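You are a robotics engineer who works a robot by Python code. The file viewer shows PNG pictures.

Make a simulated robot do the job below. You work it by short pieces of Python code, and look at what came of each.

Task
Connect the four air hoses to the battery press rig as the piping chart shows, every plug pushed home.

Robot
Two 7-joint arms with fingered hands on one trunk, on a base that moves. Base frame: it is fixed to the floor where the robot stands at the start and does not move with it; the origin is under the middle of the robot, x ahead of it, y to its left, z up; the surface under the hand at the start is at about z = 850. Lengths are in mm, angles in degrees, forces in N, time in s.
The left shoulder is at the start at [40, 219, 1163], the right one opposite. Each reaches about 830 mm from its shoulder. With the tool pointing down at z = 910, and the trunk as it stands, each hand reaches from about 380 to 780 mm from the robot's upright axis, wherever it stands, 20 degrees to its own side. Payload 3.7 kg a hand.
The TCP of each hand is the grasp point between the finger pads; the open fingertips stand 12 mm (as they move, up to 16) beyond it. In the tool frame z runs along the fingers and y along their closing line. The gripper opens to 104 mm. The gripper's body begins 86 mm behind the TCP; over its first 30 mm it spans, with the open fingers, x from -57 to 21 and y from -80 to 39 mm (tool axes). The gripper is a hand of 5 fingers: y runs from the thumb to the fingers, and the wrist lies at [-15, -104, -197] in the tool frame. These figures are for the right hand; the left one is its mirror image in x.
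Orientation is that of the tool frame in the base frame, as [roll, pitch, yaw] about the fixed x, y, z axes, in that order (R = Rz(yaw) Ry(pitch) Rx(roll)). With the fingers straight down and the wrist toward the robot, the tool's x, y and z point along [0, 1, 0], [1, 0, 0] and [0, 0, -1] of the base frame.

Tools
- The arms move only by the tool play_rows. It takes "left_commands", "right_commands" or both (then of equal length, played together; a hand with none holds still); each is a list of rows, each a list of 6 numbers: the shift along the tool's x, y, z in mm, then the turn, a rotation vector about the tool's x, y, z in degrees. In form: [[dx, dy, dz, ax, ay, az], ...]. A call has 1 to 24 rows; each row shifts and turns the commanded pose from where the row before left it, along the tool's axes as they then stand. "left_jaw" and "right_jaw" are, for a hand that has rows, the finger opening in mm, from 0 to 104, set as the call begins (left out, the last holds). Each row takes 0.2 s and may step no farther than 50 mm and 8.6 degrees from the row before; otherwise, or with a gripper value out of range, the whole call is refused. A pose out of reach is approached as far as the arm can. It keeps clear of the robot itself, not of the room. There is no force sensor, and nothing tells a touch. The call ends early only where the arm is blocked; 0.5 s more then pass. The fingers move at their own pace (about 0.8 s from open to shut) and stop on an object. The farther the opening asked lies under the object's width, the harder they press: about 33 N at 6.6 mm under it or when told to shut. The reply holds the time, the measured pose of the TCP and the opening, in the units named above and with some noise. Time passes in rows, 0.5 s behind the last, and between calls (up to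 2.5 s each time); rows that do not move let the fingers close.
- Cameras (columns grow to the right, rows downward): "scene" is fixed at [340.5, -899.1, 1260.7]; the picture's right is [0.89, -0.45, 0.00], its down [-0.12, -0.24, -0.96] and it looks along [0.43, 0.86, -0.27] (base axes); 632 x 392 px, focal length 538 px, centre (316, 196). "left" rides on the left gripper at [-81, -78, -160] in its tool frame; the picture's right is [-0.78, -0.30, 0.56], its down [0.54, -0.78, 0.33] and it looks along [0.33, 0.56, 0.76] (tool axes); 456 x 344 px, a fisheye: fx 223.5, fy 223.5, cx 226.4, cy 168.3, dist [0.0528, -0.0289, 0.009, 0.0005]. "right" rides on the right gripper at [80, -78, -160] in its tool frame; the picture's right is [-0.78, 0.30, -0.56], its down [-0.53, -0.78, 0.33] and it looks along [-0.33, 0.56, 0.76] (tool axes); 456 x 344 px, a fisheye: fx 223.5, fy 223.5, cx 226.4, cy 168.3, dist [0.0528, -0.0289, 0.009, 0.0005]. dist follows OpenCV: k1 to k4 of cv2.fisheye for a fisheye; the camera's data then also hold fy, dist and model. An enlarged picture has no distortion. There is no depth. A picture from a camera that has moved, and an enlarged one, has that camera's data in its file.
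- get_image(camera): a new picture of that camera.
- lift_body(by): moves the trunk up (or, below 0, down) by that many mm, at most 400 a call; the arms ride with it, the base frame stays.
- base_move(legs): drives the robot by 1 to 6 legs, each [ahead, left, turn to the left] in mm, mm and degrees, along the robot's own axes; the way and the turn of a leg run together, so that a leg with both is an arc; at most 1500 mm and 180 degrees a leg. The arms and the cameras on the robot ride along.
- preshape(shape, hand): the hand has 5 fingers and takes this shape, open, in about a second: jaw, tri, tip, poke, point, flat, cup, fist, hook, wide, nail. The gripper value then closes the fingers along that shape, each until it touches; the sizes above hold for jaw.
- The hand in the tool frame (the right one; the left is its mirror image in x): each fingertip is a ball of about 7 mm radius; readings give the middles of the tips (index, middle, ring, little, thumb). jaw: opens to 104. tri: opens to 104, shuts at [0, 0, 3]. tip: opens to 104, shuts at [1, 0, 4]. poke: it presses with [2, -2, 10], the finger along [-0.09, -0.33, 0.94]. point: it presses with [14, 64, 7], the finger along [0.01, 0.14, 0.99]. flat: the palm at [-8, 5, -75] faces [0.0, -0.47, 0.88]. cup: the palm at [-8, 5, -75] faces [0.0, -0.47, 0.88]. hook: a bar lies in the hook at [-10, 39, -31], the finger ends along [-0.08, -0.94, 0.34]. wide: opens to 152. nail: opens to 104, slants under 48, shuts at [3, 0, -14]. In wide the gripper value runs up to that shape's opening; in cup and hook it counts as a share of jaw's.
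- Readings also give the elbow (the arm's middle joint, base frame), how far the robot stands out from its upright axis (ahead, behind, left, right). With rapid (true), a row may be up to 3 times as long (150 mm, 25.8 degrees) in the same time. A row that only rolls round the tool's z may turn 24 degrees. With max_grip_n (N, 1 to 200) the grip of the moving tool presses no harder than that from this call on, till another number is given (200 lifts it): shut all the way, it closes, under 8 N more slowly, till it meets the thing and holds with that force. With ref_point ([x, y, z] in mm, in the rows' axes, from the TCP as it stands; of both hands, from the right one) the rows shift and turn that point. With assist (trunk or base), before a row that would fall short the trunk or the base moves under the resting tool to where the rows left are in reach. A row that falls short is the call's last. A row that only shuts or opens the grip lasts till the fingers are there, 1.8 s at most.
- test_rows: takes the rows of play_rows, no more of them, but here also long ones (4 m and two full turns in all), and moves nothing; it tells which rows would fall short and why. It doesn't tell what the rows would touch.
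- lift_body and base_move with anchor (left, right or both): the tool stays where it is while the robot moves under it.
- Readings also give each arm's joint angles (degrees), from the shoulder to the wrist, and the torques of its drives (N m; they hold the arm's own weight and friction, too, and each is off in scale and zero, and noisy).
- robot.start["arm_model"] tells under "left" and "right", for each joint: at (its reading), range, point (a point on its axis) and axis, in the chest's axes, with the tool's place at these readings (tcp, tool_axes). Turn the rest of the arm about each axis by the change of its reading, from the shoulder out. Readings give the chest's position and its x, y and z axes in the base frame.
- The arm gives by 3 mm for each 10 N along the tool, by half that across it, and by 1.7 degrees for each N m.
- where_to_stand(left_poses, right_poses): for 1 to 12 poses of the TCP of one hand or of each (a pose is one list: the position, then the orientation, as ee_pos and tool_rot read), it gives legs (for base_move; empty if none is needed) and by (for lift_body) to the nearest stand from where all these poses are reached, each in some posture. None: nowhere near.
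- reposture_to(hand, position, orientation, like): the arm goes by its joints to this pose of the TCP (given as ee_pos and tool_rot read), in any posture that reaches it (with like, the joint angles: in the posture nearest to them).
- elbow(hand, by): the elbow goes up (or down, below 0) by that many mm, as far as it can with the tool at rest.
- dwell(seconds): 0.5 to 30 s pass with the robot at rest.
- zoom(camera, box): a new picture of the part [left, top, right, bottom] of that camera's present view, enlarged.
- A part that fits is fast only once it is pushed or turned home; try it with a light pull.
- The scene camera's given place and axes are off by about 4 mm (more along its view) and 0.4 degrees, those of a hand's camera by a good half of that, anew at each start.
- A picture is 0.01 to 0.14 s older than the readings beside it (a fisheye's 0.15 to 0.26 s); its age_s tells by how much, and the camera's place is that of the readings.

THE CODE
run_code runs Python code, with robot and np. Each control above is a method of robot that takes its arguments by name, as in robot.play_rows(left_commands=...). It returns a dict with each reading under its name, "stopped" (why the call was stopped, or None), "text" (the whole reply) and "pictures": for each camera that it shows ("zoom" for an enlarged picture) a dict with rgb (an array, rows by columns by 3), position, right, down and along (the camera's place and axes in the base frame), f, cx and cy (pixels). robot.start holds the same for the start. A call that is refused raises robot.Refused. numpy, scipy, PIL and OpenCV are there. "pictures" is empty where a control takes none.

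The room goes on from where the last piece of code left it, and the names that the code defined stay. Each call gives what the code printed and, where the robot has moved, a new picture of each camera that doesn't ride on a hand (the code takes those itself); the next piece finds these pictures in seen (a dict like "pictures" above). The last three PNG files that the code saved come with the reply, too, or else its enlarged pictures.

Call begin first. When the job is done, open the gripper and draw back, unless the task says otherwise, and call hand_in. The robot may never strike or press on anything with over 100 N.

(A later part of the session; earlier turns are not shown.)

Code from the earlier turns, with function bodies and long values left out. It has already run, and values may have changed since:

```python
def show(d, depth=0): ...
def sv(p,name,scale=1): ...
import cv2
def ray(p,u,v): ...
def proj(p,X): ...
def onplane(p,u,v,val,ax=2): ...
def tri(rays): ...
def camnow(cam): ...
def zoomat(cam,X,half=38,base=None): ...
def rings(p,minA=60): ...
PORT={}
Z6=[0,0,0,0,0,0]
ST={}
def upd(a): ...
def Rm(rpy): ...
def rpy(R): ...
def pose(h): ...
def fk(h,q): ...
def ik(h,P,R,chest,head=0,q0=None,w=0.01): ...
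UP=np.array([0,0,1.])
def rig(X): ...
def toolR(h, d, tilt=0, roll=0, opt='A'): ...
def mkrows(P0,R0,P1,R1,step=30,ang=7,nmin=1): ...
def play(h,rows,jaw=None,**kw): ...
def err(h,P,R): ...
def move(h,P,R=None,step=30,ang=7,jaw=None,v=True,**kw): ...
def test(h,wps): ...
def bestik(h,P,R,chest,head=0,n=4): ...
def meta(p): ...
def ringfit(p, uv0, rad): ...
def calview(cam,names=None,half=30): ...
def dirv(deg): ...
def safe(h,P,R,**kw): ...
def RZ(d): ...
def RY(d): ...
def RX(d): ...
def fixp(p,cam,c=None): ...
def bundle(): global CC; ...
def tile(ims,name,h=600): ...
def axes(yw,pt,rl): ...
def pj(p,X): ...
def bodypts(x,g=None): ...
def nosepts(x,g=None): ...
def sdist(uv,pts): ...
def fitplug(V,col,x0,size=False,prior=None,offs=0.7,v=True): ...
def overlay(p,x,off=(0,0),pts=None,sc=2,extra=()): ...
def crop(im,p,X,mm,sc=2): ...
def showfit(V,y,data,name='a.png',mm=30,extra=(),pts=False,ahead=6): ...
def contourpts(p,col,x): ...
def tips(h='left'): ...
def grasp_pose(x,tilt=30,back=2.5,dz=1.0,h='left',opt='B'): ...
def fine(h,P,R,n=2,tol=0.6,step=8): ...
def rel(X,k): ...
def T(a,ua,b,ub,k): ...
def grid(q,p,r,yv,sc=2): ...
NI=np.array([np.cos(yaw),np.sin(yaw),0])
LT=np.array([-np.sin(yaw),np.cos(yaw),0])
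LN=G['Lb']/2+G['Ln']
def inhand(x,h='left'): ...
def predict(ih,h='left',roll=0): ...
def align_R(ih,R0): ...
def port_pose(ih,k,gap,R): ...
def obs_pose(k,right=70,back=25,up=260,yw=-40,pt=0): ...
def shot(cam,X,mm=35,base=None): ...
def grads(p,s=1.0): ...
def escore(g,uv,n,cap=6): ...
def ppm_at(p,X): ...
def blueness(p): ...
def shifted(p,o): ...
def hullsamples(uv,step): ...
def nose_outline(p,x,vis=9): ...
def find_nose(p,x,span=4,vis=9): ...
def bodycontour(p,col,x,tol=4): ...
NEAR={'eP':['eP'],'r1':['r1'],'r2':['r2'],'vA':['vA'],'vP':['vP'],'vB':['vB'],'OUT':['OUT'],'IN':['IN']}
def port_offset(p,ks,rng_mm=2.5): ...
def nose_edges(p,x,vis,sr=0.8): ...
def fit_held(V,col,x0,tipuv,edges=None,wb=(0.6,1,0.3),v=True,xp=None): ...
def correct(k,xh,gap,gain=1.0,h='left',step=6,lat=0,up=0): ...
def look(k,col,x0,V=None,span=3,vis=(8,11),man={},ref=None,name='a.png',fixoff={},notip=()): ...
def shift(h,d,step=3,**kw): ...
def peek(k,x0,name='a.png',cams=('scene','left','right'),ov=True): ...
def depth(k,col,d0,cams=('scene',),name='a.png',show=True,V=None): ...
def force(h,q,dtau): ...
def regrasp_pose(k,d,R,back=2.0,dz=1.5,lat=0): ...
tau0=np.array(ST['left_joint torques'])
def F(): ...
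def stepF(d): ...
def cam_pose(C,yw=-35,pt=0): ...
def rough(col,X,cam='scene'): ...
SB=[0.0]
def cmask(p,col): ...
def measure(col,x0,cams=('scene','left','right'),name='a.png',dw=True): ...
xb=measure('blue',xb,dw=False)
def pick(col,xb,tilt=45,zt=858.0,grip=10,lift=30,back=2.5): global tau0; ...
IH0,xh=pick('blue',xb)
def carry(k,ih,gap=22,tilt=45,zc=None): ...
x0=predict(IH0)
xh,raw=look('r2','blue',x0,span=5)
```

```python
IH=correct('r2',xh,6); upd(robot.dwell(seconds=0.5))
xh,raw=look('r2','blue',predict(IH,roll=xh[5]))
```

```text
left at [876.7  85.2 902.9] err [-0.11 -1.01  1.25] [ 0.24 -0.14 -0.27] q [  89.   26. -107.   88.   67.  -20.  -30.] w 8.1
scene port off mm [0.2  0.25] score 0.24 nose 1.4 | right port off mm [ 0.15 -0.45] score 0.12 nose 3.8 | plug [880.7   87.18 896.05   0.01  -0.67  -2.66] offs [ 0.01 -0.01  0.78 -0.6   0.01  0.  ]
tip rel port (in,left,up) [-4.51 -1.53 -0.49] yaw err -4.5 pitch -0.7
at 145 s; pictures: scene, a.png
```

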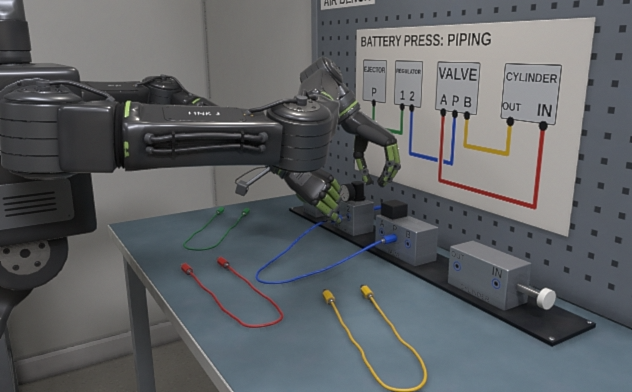

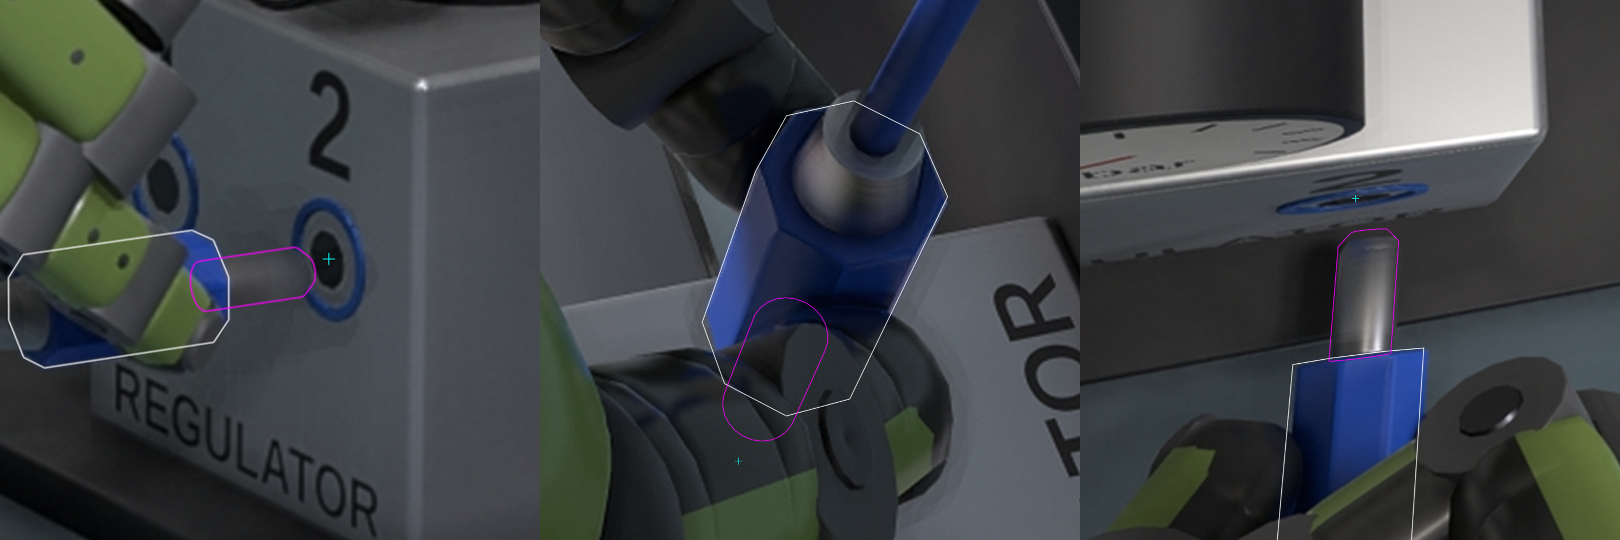

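```python
IH=correct('r2',xh,4,gain=0.65); upd(robot.dwell(seconds=0.5))
xh,raw=look('r2','blue',predict(IH,roll=xh[5]))
```

```text
left at [876.8  85.1 903.1] err [-0.47 -0.   -0.14] [-0.02 -0.07 -0.02] q [  86.   27. -104.   89.   57.  -24.  -22.] w 7.0
scene port off mm [0.15 0.25] score 0.24 nose 1.3 | right port off mm [ 0.1 -0.4] score 0.12 nose 3.8 | plug [881.25  87.34 896.14   2.89  -0.03  -2.17] offs [-0.    0.   -0.3  -0.15  0.01  0.  ]
tip rel port (in,left,up) [-3.87  0.03 -0.08] yaw err -1.6 pitch -0.0
at 146 s; pictures: scene, a.png
```

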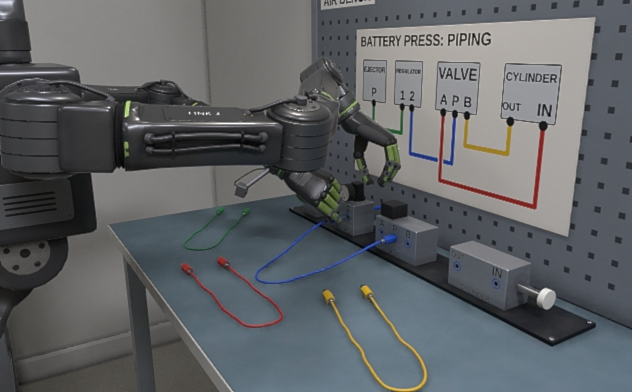

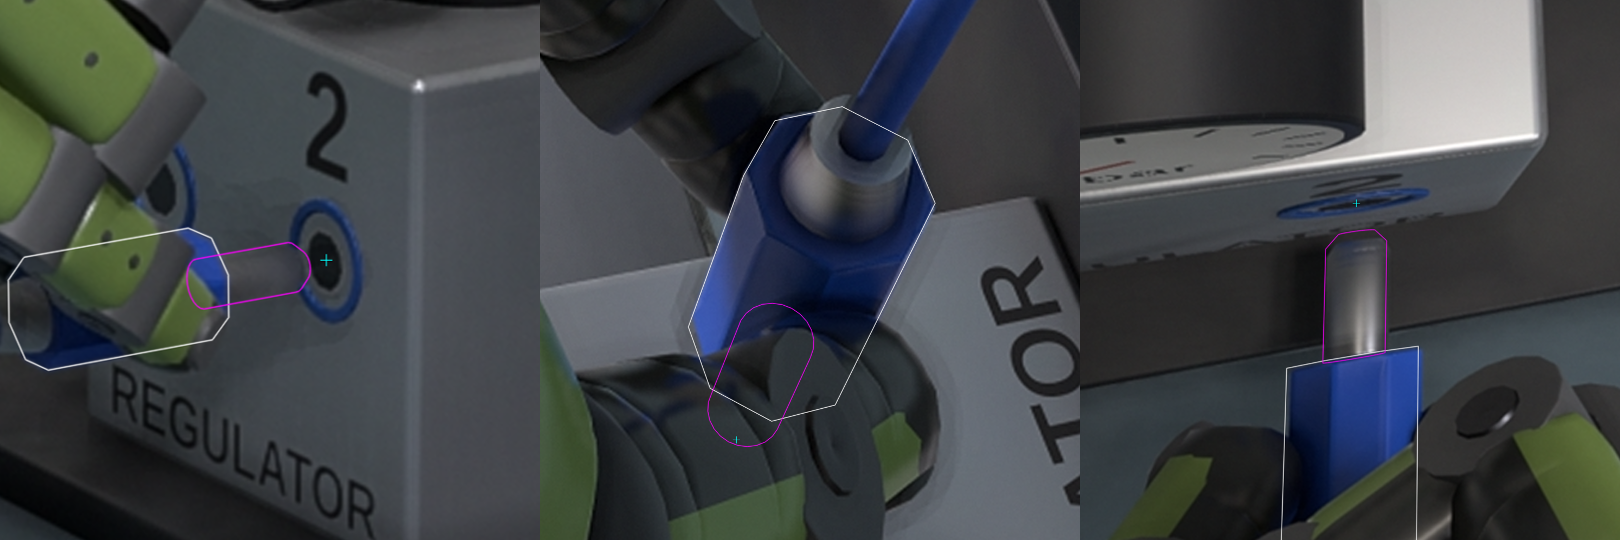

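```python
IH=inhand(xh)
shift('left',NI*3,step=3); tau0=np.array(ST['left_joint torques'])
shift('left',NI*9,step=3); print(F())
upd(robot.dwell(seconds=0.5))
raw=peek('r2',predict(IH,roll=xh[5]))
```

```text
moved (in,left,up) [ 3.73 -1.   -1.2 ] w 7.0 tips [-0.8, 10.9, 5.9] [-0.2, -13.1, 2.9]
moved (in,left,up) [6.68 1.98 0.1 ] w 7.0 tips [-0.8, 10.9, 5.9] [-0.8, -12.9, 3.0]
[ 4.95 -1.18 -1.51]
pred tip [ 7.15  1.07 -1.98]
at 149 s; pictures: scene, a.png
```

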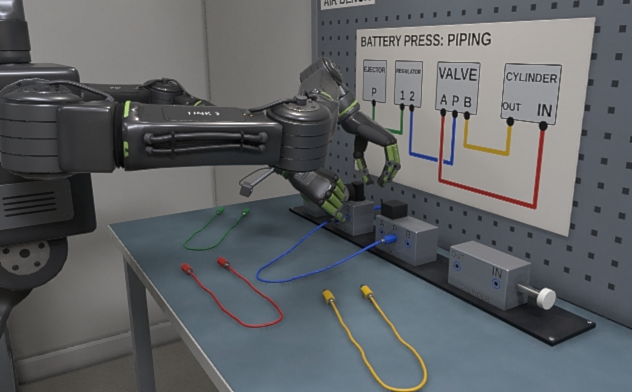

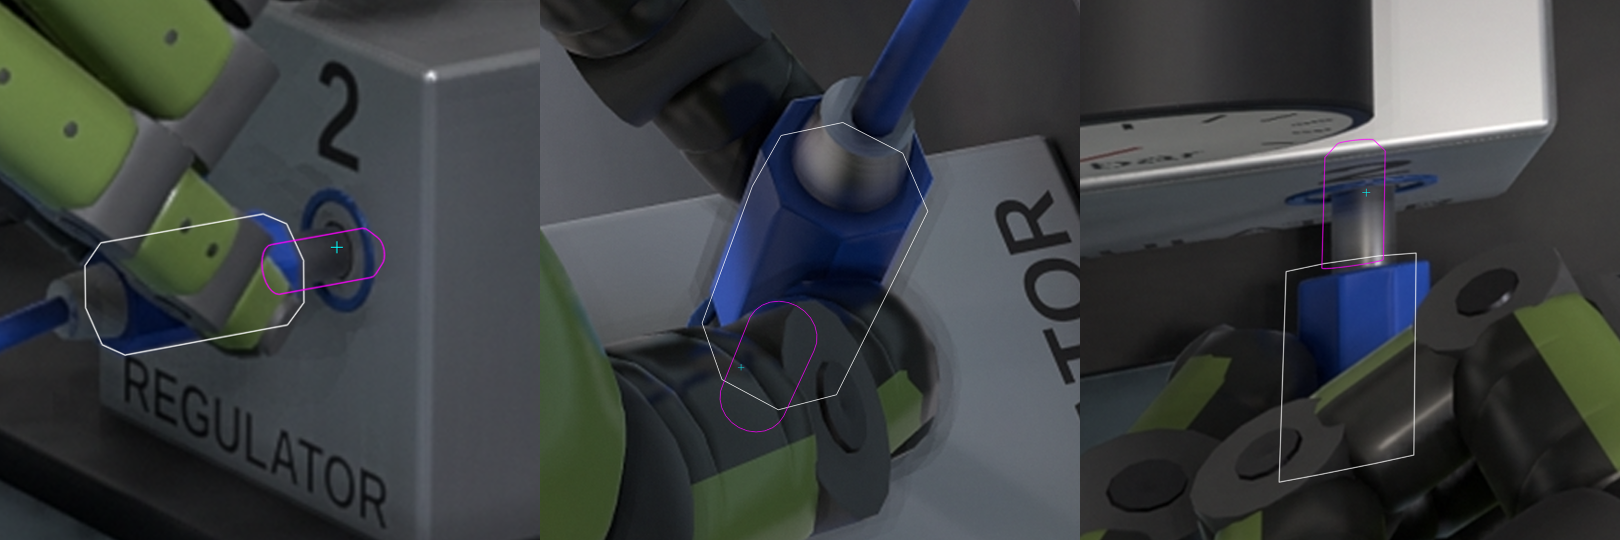

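```python
def qshift(h,d,step=3,**kw):
    p,r=pose(h); return play(h,mkrows(p,r,p+np.array(d,float),r,step),**kw)
def home(k,d_now,fmax=27,n=12,grip=28):
    play('left',[Z6]*2,jaw=0,max_grip_n=grip)
    t0=rel(np.mean(tips(),0),k)[0]; print('start',t0,F())
    for i in range(n):
        f=F()
        qshift('left',NI*3.5-LT*np.clip(f[1]*0.25,-1.3,1.3)-UP*np.clip(f[2]*0.35,-2,2),step=2.0)
        t=rel(np.mean(tips(),0),k); f=F(); print('  F',f,'tips',t,'adv %.1f'%(t[0]-t0))
        if f[0]>fmax or (t[0]-t0>16-d_now+1 and f[0]>17) or t[0]>-10: break
    upd(robot.dwell(seconds=0.5))
    x0=np.r_[PORT[k]+NI*(16-LN),4.5,0,0]
    return peek(k,x0,ov=False)
raw=home('r2',6)
```

```text
start -23.779187677428773 [ 3.72 -1.31 -0.75]
  F [ 5.65 -1.99 -1.36] tips [-20.35  -1.04   3.87] adv 3.4
  F [ 9.36 -3.03 -1.72] tips [-18.52   0.61   5.07] adv 5.3
  F [13.48 -2.71 -0.77] tips [-17.77  -1.02   5.15] adv 6.0
  F [18.48 -2.51 -0.96] tips [-17.4   -1.24   4.45] adv 6.4
  F [17.09 -0.84 -0.99] tips [-13.27  -0.88   4.75] adv 10.5
  F [23.   -2.25 -2.03] tips [-12.87  -0.9    4.85] adv 10.9
  F [26.96 -3.28 -0.91] tips [-11.67  -0.73   3.28] adv 12.1
pred tip [16. -0.  0.]
at 155 s; pictures: scene, a.png
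```

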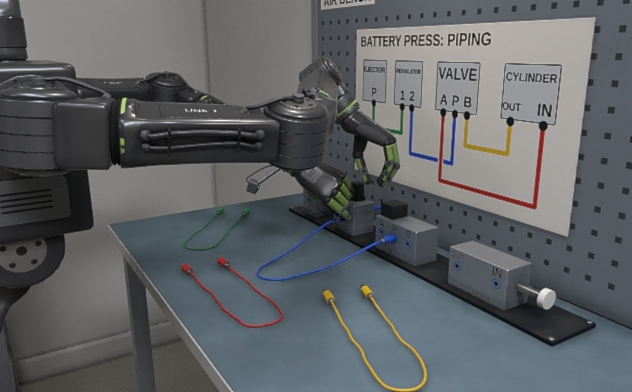

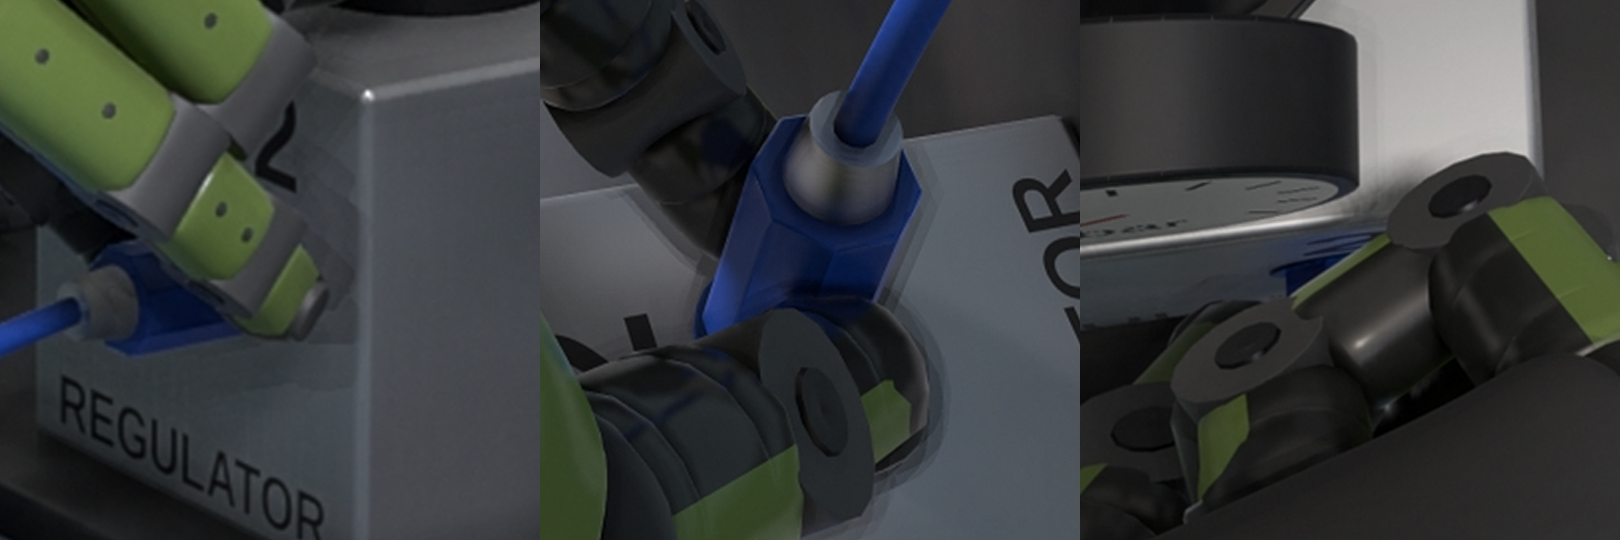

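```python
def tug_release(k,col,openw=25):
    t0=rel(np.mean(tips(),0),k)[0]
    for i in range(8):
        f=F()
        if f[0]<-4.5: break
        d=-min(7,(f[0]+7)*0.7)
        qshift('left',NI*d+LT*(0.25*d)-LT*np.clip(f[1]*0.2,-1.3,1.3)-UP*np.clip(f[2]*0.3,-1.5,1.5),step=3)
    print('pull',F(),'tips moved %.1f'%(rel(np.mean(tips(),0),k)[0]-t0))
    qshift('left',NI*(-F()[0]*0.6),step=3)
    play('left',[Z6]*3,jaw=openw)
    qshift('left',-NI*20+UP*22,step=6)
    qshift('left',-NI*32+UP*18,step=15)
    upd(robot.dwell(seconds=0.5))
    x0=np.r_[PORT[k]+NI*(16-LN),4.5,0,0]
    V=[shot('scene',x0[:3],40),shot('right',x0[:3]+NI*10,35)]
    tile([crop(cv2.resize(p['rgb'],None,fx=3,fy=3,interpolation=cv2.INTER_CUBIC),p,x0[:3]+NI*5,30,3) for p in V],'a.png',540)
tug_release('r2','blue')
```

```text
pull [-8.45  1.61  3.1 ] tips moved -1.2
at 164 s; pictures: scene, a.png
```

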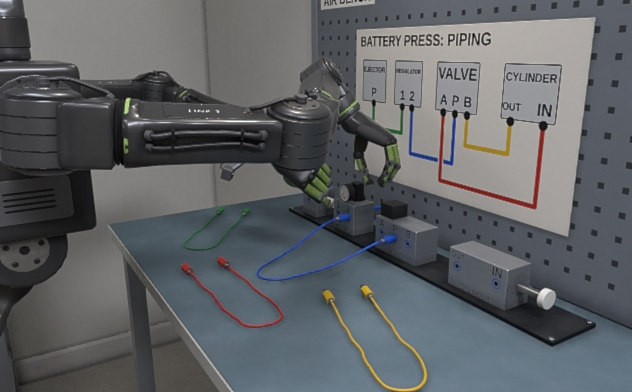

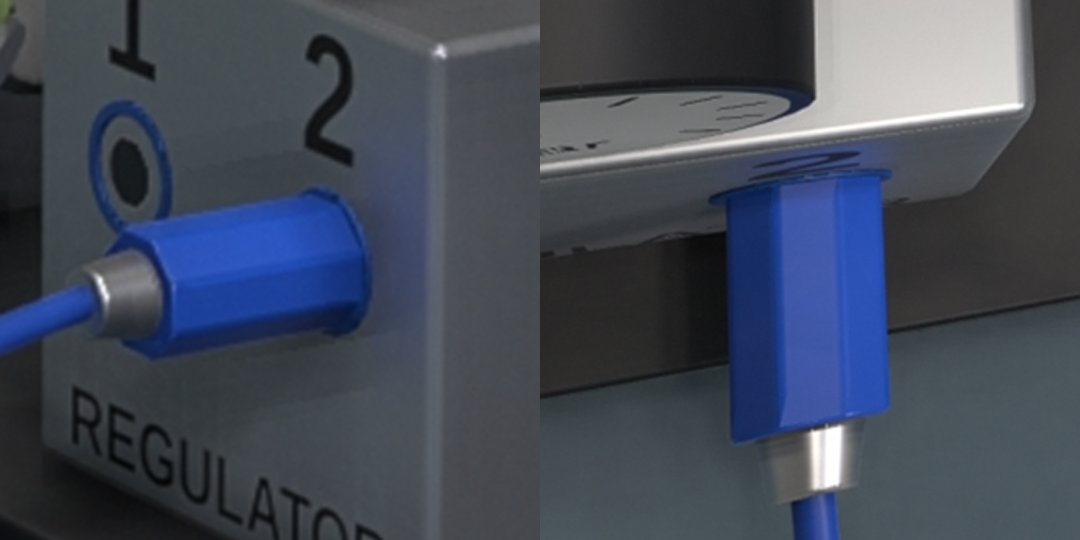

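```python
S1=fixp(camnow('scene'),'scene'); X=onplane(S1,245,212,854.6); print(X,onplane(S1,220,211,854.6))
p,r=pose('left'); safe('left',p+[-10,0,40],r)
safe('left',X-dirv(62)*35+[0,0,75],toolR('left',dirv(62),50,0,'B'),jaw=26)
print(ST['left_elbow'])
safe('right',*obs_pose('r1',right=0,back=30,up=275,yw=-35))
xb=measure('green',np.r_[X,62,0,0])
```

```text
[767.16 355.82 854.6 ] [713.32 393.13 854.6 ]
left at [836.9  83.3 985.6] err [-0.6 -0.5  1.5] [0. 0. 0.] q [  94.   31. -100.  103.   58.  -33.  -16.] w 24.8
left at [751.4 325.6 927.6] err [ 0.67  0.68 -2.  ] [-0.56 -0.21  0.17] q [ 77.  52. -97. 128.  13. -87.  35.] w 25.3
[494.4, 522.0, 1116.3]
right at [ 908.6   14.8 1010.8] err [ 1.41 -3.12 -0.35] [-0.05 -0.09 -0.2 ] q [  88.   12.  -79.   70. -133.   99.  -94.] w 10.5
plug [765.18 352.64 854.56  49.78   0.17  -4.55] offs [0.01 0.1  0.   0.   0.   0.  ]
at 169 s; pictures: scene, a.png
```

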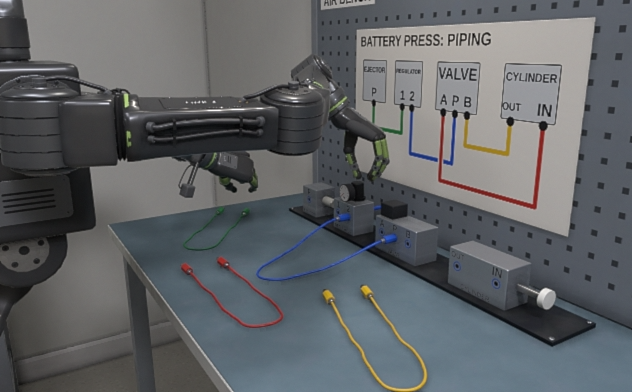

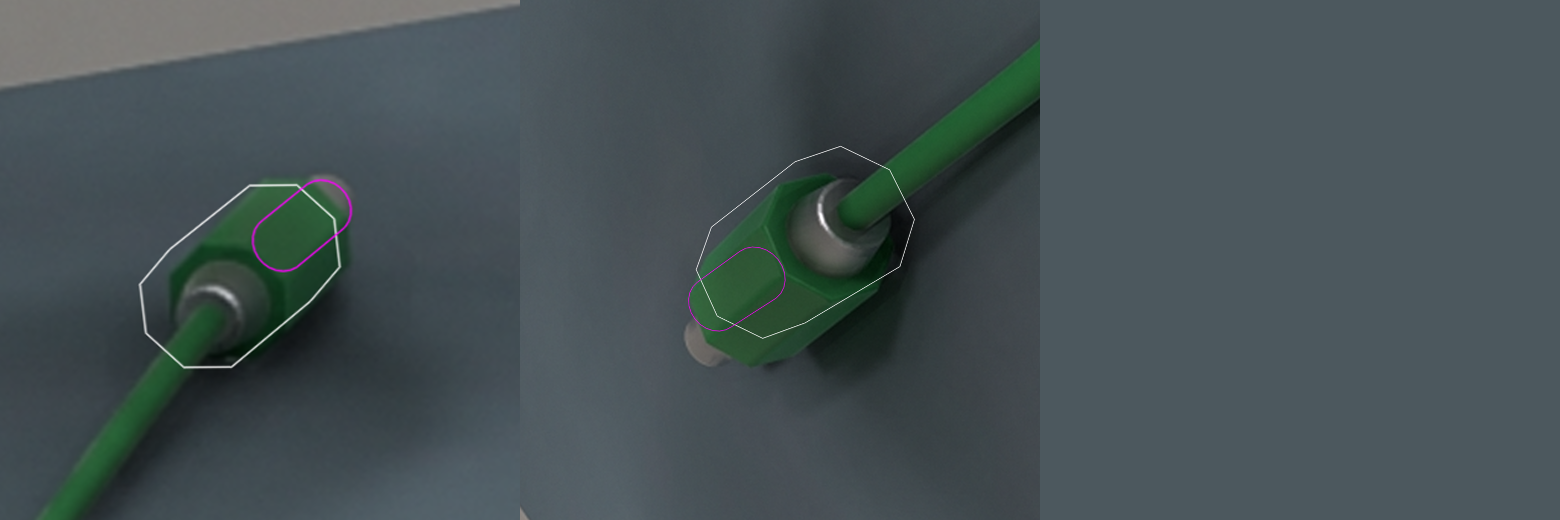

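```python
V=[shot(c,xb[:3],38) for c in('scene','left')]
for p in V:
    c=pj(p,np.array([[767,356,857.]]))[0].astype(int); hsv=cv2.cvtColor(p['rgb'],cv2.COLOR_RGB2HSV)
    print(hsv[c[1]-10:c[1]+11:5,c[0]-10:c[0]+11:10].reshape(-1,3).tolist(),hsv[20,20],hsv[300,300])
def cmask(p,col):
    hsv=cv2.cvtColor(cv2.GaussianBlur(p['rgb'],(0,0),0.8),cv2.COLOR_RGB2HSV).astype(float)
    H,S,Vv=hsv[...,0]*2,hsv[...,1]/255,hsv[...,2]
    hc,hw,s0,v0,sb={'blue':(228,17,.38,48,1),'red':(0,18,.36,48,1),'yellow':(46,14,.38,48,1),'green':(137,24,.30,30,0.3)}[col]
    dh=np.abs((H-hc+180)%360-180)
    return ((dh<hw)&(S>s0+SB[0]*sb)&(Vv>v0)).astype(np.uint8)
xb=measure('green',np.r_[X,58,0,0],cams=('scene','left'),dw=False)
```

```text
[[101, 49, 84], [67, 110, 95], [67, 132, 87], [90, 50, 77], [66, 109, 89], [67, 123, 83], [69, 163, 83], [67, 130, 88], [67, 128, 82], [66, 77, 79], [68, 138, 63], [68, 124, 82], [71, 26, 77], [72, 48, 69], [69, 157, 73]] [ 23   7 142] [102  54 103]
[[66, 116, 92], [66, 129, 93], [68, 166, 69], [65, 118, 91], [65, 123, 93], [68, 166, 72], [65, 118, 93], [65, 121, 93], [68, 168, 73], [66, 118, 93], [65, 118, 95], [68, 143, 98], [65, 118, 93], [66, 136, 90], [66, 123, 79]] [101  45 107] [99 46 72]
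plug [764.1  354.97 854.61  46.74   4.98   3.6 ] offs [ 2.9   0.95 -0.31  1.32]
at 169 s; pictures: a.png
```

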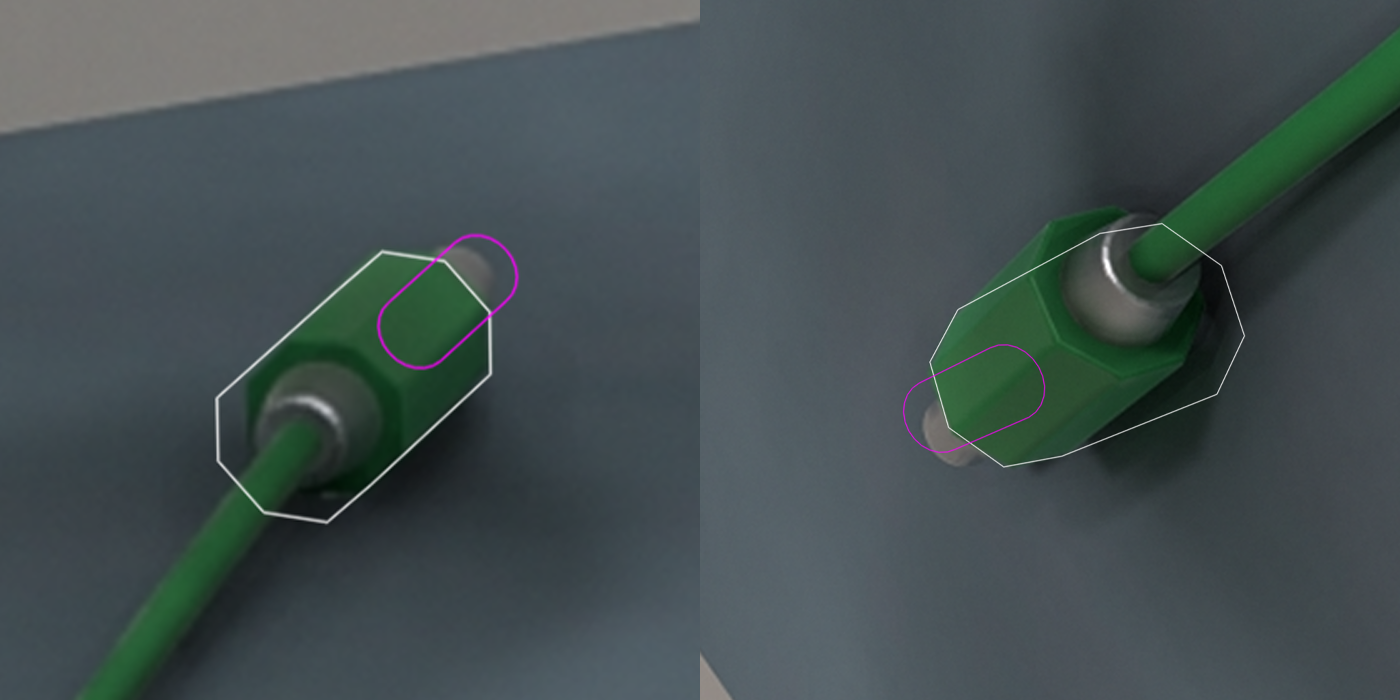

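```python
def cmask(p,col):
    hsv=cv2.cvtColor(cv2.GaussianBlur(p['rgb'],(0,0),0.8),cv2.COLOR_RGB2HSV).astype(float)
    H,S,Vv=hsv[...,0]*2,hsv[...,1]/255,hsv[...,2]
    hc,hw,s0,v0,sb={'blue':(228,17,.38,48,1),'red':(0,18,.36,48,1),'yellow':(46,14,.38,48,1),'green':(137,22,.34,46,0.2)}[col]
    dh=np.abs((H-hc+180)%360-180)
    return ((dh<hw)&(S>s0+SB[0]*sb)&(Vv>v0)).astype(np.uint8)
def measure(col,x0,cams=('scene','left','right'),name='a.png',dw=True):
    if dw: upd(robot.dwell(seconds=0.5))
    x0=np.array(x0,float); x0[2]=854.6
    V=[shot(c,x0[:3],38) for c in cams]; SB[0]=0.13
    y,data=fitplug(V,col,x0,prior=[30,30,0.3,30,0.3,1],offs=0.6); showfit(V,y,data,name,pts=True); SB[0]=0
    return y[:6]
xb=measure('green',np.r_[X,58,0,0],cams=('scene','left'),dw=False)
```

```text
plug [769.53 359.64 854.    53.35   0.08   0.34] offs [ 0.11  1.66  0.79 -0.09]
at 169 s; pictures: a.png
```

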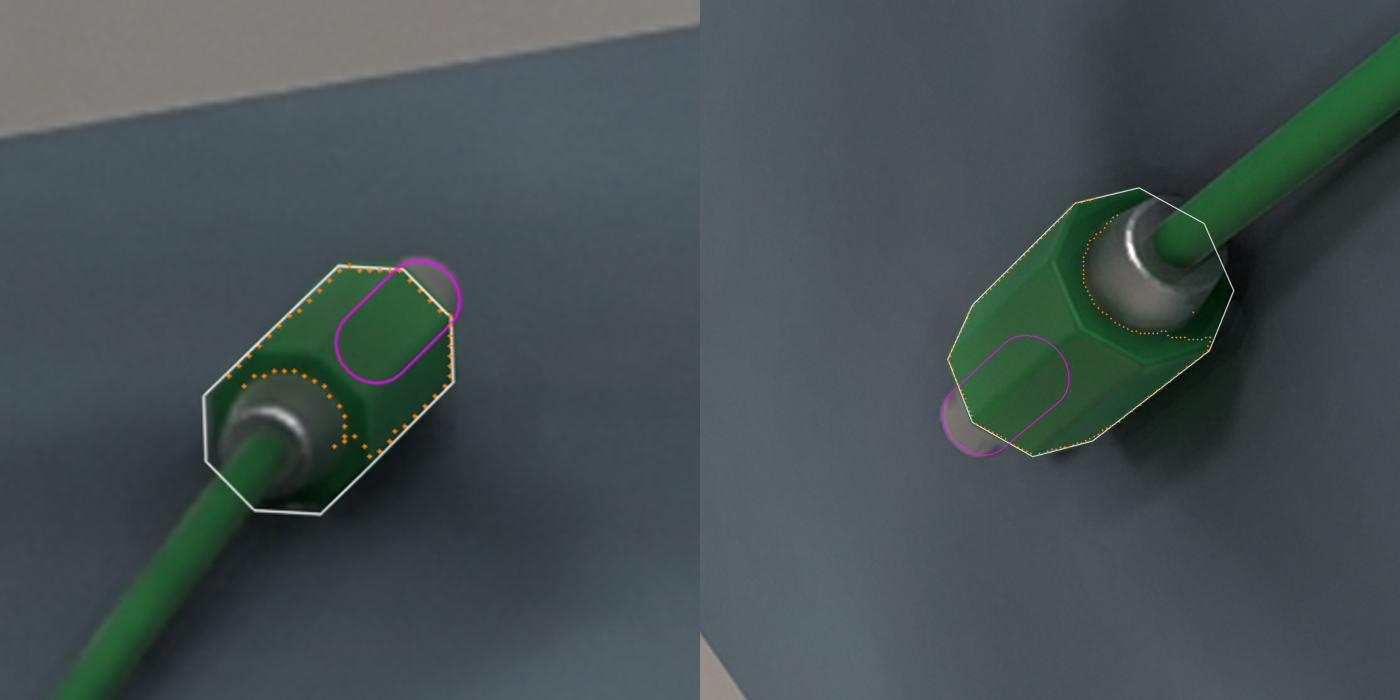

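```python
def measure2(col,x0,tilt,cams=('scene',),name='a.png',steep=15):
    x0=np.array(x0,float); x0[2]=854.6; d=dirv(x0[3]); l=np.cross(UP,d)
    safe('left',x0[:3]+d*25+l*25+[0,0,80],toolR('left',d,steep,0,'B'),jaw=26); upd(robot.dwell(seconds=0.5))
    V=[shot('left',x0[:3],38)]+[shot(c,x0[:3],38) for c in cams]
    safe('left',x0[:3]-d*15+[0,0,55],toolR('left',d,tilt,0,'B')); upd(robot.dwell(seconds=0.5))
    V.append(shot('left',x0[:3],38)); SB[0]=0.13
    y,data=fitplug(V,col,x0,prior=[30,30,0.3,30,0.3,1],offs=0.6); showfit(V,y,data,name,pts=True); SB[0]=0
    return y[:6]
xb=measure2('green',xb,50)
```

```text
left at [763.5 394.9 935.6] err [-0.89  0.27  1.  ] [ 0.22 -0.04 -0.32] q [ 84.  71. -89. 109.  73. -48.  -2.] w 25.3
left at [763.2 346.4 909.5] err [ 2.63 -1.21 -0.1 ] [0.16 0.04 0.  ] q [ 75.  60. -98. 126.  10. -70.  29.] w 25.3
plug [769.   357.72 854.19  53.66  -0.17   1.17] offs [ 1.3  -0.39  0.17  0.99  0.52  0.89]
at 174 s; pictures: scene, a.png
```

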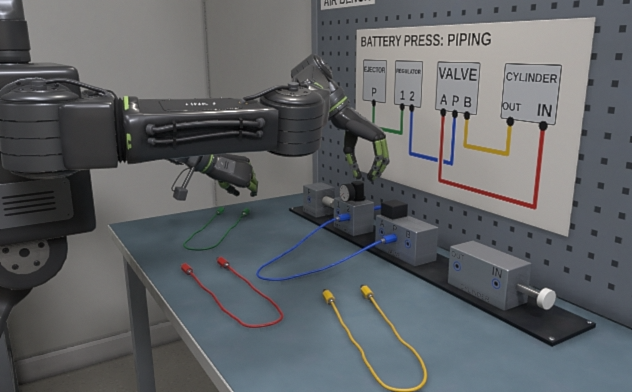

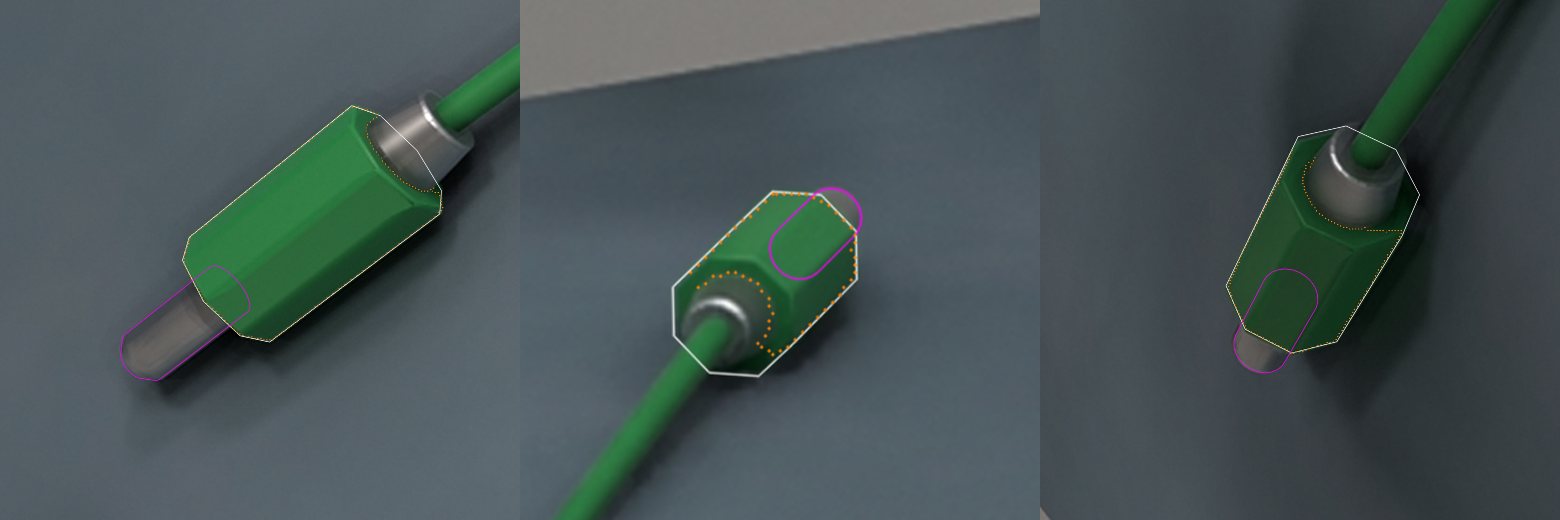

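```python
def pick(col,xb,tilt=45,zt=858.0,grip=10,lift=30,back=2.5):
    Pg,Rg=grasp_pose(xb,tilt,back=back); Pg[2]=zt+3.3*np.cos(np.radians(tilt))
    if not safe('left',Pg+[0,0,22],Rg,step=15,jaw=26): return
    move('left',Pg+[0,0,8],Rg,step=7,v=False)
    upd(robot.dwell(seconds=0.5))
    move('left',Pg,Rg,step=4)
    print('elbow',ST['left_elbow'],'tips',tips())
    q0=shot('left',xb[:3],30); i0=crop(overlay(q0,xb,sc=3,extra=tips()),q0,xb[:3],26,3)
    play('left',[Z6]*4,jaw=0,max_grip_n=grip)
    pg,rg=pose('left'); ih=inhand(np.r_[xb[:2],pg[2]-7,xb[3],0,0])
    print('w',ST['left_grip_width'],ST['left_fingertips'][0],ST['left_fingertips'][4],pg)
    move('left',pg+[0,0,lift],rg,step=6)
    upd(robot.dwell(seconds=0.5))
    x0=predict(ih)
    V=[shot('scene',x0[:3],35),shot('left',x0[:3],30)]
    tile([i0]+[crop(overlay(p,x0,sc=3,extra=tips()),p,x0[:3],26,3) for p in V],'a.png',520)
    print('w',ST['left_grip_width'],ST['left_fingertips'][0],ST['left_fingertips'][4],'pred',x0)
    return ih
IH0=pick('green',xb,tilt=50,zt=857.6,back=3)
```

```text
left at [766.3 352.2 880.8] err [ 0.53 -1.13 -0.92] [ 0.03  0.21 -0.33] q [ 72.  59. -98. 123.   6. -67.  31.] w 25.3
left at [765.1 352.9 859.5] err [-0.67 -0.43 -0.22] [ 0.   -0.    0.24] q [ 68.  58. -99. 121.   2. -67.  33.] w 24.7
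elbow [453.2, 539.2, 1090.8] tips [array([782.98, 342.97, 857.52]), array([750.52, 367.87, 858.39])]
w 5.7 [-1.5, 13.3, 4.8] [-0.2, -10.9, 2.4] [766.3 351.8 861.9]
left at [765.8 353.  889.6] err [-0.5  1.2 -2.3] [0.03 0.38 0.08] q [ 71.  59. -97. 124.   7. -68.  30.] w 5.7
w 5.7 [-1.4, 11.8, 5.1] [0.1, -11.0, 3.0] pred [768.66 358.81 882.58  53.69  -0.2    0.  ]
at 181 s; pictures: scene, a.png
```

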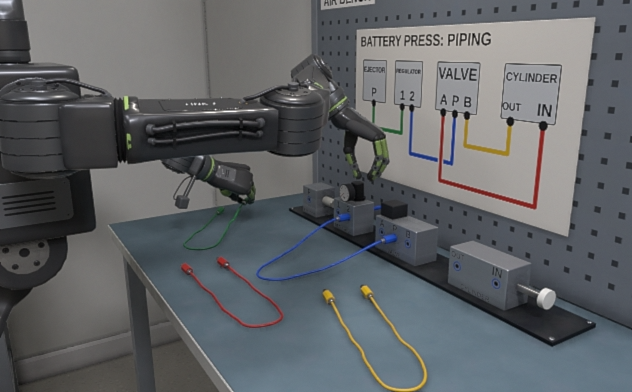

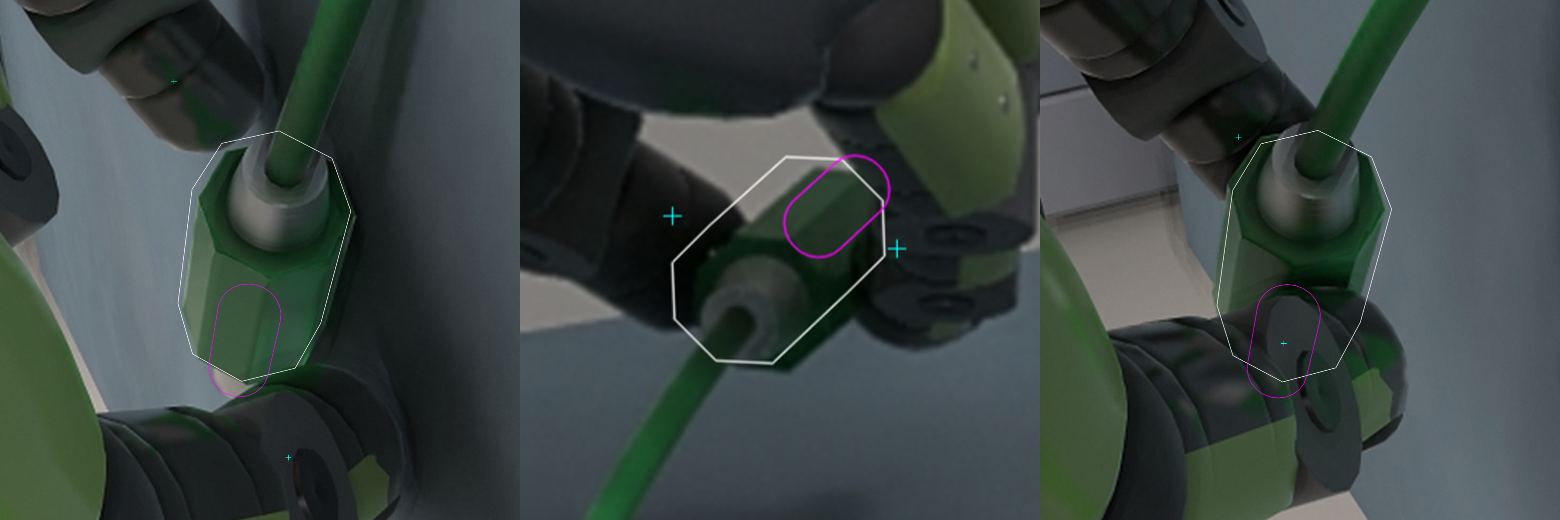

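```python
def carry(k,ih,gap=22,tilt=45,roll=0,via=None,zc=None,back=20):
    Rp=align_R(ih,toolR('left',NI,tilt,roll,'B')); Pp=port_pose(ih,k,gap,Rp)
    p,r=pose('left'); z=Pp[2] if zc is None else zc
    if p[2]<z-3: safe('left',[p[0],p[1],z],r,step=10)
    for P,R in (via or []): 
        if not safe('left',P,R,step=14,ang=4): return
    Q=Pp-NI*back; Q[2]=z
    if not safe('left',Q,Rp,step=14,ang=4): return
    safe('left',Pp,Rp,step=6)
    upd(robot.dwell(seconds=0.5))
carry('r1',IH0,tilt=50,roll=-20,zc=915)
print(ST['left_elbow'])
x0=predict(IH0,roll=-20)
xh,raw=look('r1','green',x0,span=5)
```

```text
left at [765.3 352.5 914.4] err [-0.7 -0.4 -0.6] [0. 0. 0.] q [ 76.  60. -97. 126.  12. -70.  28.] w 4.8
left at [833.4 124.6 915.2] err [-0.36  0.71  0.2 ] [-0.06 -0.24  0.03] q [ 69.  44. -92. 105.   0. -13.  25.] w 4.8
left at [855.3 125.1 903. ] err [ 1.6  -0.36 -0.19] [0.08 0.39 0.06] q [ 69.  41. -92.  99.   1. -10.  25.] w 4.8
[523.1, 478.6, 1074.6]
scene port off mm [0.05 0.3 ] score 0.26 nose 5.7 | right port off mm [ 1.05 -0.4 ] score 0.12 nose 2.3 | plug [859.81 123.98 897.06   5.67  -0.91 -34.97] offs [-0.    0.    1.   -1.02  0.01  0.  ]
tip rel port (in,left,up) [-22.4   -0.27   0.46] yaw err 1.2 pitch -0.9
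at 188 s; pictures: scene, a.png
```

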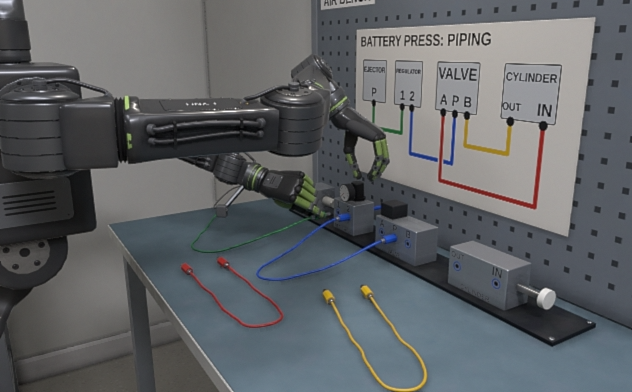

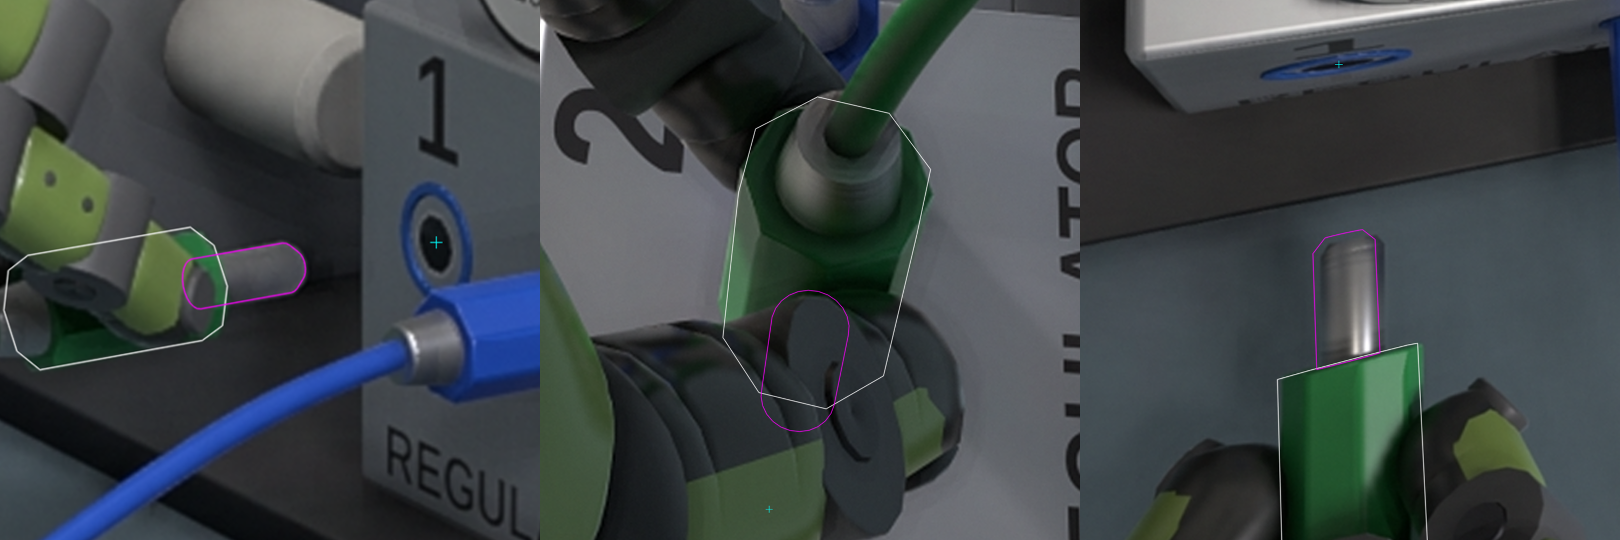

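```python
IH=correct('r1',xh,5,gain=0.3,lat=0.3); upd(robot.dwell(seconds=0.5))
xh,raw=look('r1','green',predict(IH,roll=xh[5]))
```

```text
left at [870.8 128.2 902.5] err [-0.66  1.36  0.72] [ 0.23 -0.39 -0.12] q [ 70.  40. -93.  94.   1.  -7.  24.] w 5.5
scene port off mm [0.1 0.3] score 0.24 nose 2.8 | right port off mm [ 0.9 -0.4] score 0.12 nose 4.3 | plug [876.32 125.17 898.4    9.52  -1.52 -44.19] offs [-0.   -0.   -0.91 -3.07 -0.01 -0.01]
tip rel port (in,left,up) [-5.96  1.54  1.49] yaw err 5.0 pitch -1.5
at 190 s; pictures: scene, a.png
```

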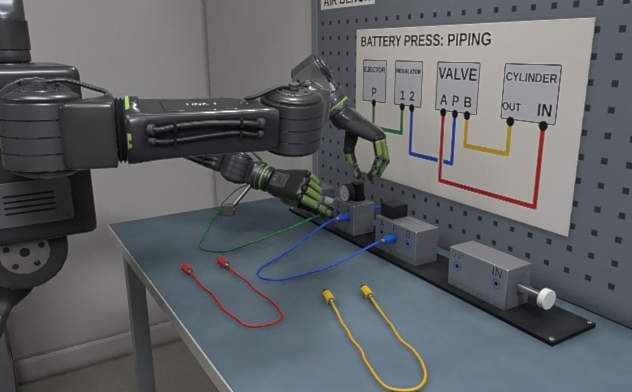

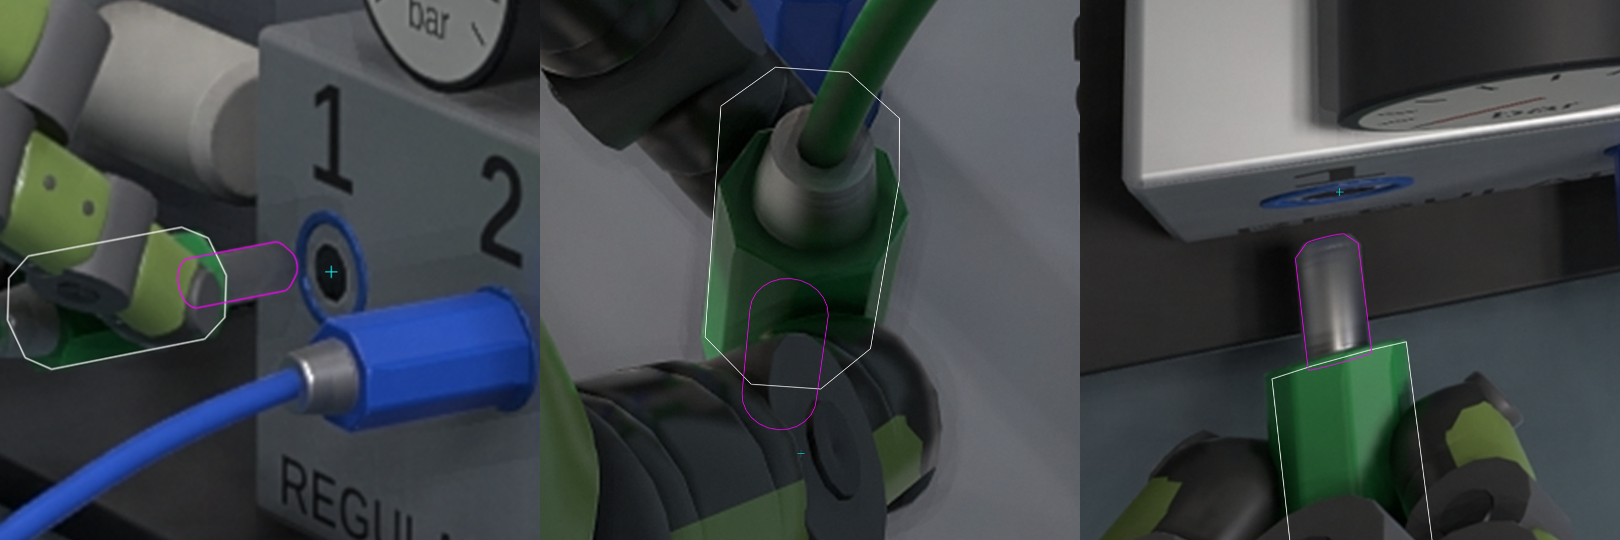

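```python
def look(k,col,x0,V=None,span=3,vis=(8,12),man={},ref=None,name='a.png',fixoff={},notip=(),wb=(0.4,0.0,1.0)):
    if V is None:
        V=[shot('scene',x0[:3]+NI*25,45),shot('left',x0[:3],30),shot('right',x0[:3]+NI*25,42)]
    raw=V; V=list(V); tu=[None]*3
    for i,vs in ((0,vis[0]),(2,vis[1])):
        o,s,ppm=port_offset(V[i],(ref or {}).get(i,NEAR[k]))
        if i in fixoff: o=np.array(fixoff[i])*ppm; s=9
        if s>0.03: V[i]=shifted(V[i],o)
        tu[i],sn=find_nose(V[i],x0,span,min(vs,8))
        print(V[i]['cam'],'port off mm',o/ppm,'score %.2f nose %.1f'%(s,sn),end=' | ')
    for i in man: tu[i]=man[i]
    for i in notip: tu[i]=None
    y,data=fit_held(V,col,x0,tu,v=False,wb=wb)
    for it in range(2):
        ed=[nose_edges(V[0],y[:6],vis[0]),None,nose_edges(V[2],y[:6],vis[1])]
        for i in notip: ed[i]=None
        y,data=fit_held(V,col,y[:6],tu,ed,v=it==1,xp=x0,wb=wb)
    T=y[:3]+axes(*y[3:6])[0]*LN
    print('tip rel port (in,left,up)',rel(T,k),'yaw err %.1f pitch %.1f'%(y[3]-4.5,y[4]))
    ims=[crop(overlay(p,y[:6],y[6+2*i:8+2*i],None,3,[PORT[k]]),p,y[:3]+NI*(0 if i==1 else 20),22 if i==1 else 38,3) for i,p in enumerate(V)]
    tile(ims,name,540)
    return y[:6],raw
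xh,raw=look('r1','green',predict(IH,roll=-22),raw)
```

```text
scene port off mm [0.1 0.3] score 0.24 nose 2.8 | right port off mm [ 0.9 -0.4] score 0.12 nose 4.3 | plug [876.68 125.94 899.     7.89  -3.42 -44.36] offs [-0.01  0.01  0.    0.   -0.01 -0.04]
tip rel port (in,left,up) [-5.53  1.46  1.13] yaw err 3.4 pitch -3.4
at 190 s; pictures: a.png
```

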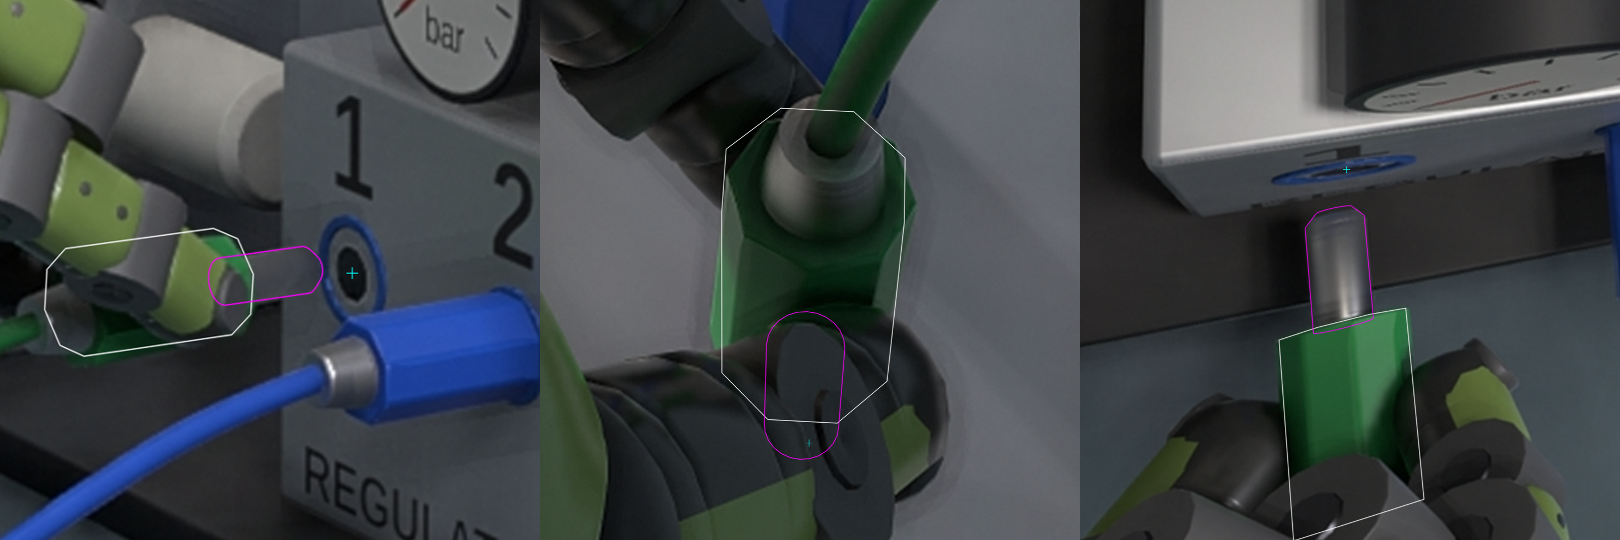

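```python
def setang(x,yw=None,pt=None):
    T=x[:3]+axes(*x[3:6])[0]*LN; z=np.array(x)
    if yw is not None: z[3]=4.5+yw
    if pt is not None: z[4]=pt
    z[:3]=T-axes(*z[3:6])[0]*LN; return z
IH=correct('r1',setang(xh,2,0),3.5); upd(robot.dwell(seconds=0.5))
xh,raw=look('r1','green',predict(IH,roll=-30),wb=(0.4,0.3,1))
```

```text
left at [873.  127.2 902.1] err [ 0.21 -0.8   0.73] [-0.02  0.21 -0.33] q [ 71.  39. -94.  92.   2.  -3.  24.] w 5.8
scene port off mm [0.15 0.25] score 0.20 nose 3.0 | right port off mm [ 1.  -0.4] score 0.12 nose 4.2 | plug [878.93 126.1  896.71   5.32  -0.98 -34.01] offs [-0.    0.   -0.12 -0.25 -0.01 -0.01]
tip rel port (in,left,up) [-3.17  0.17  0.06] yaw err 0.8 pitch -1.0
at 191 s; pictures: scene, a.png
```

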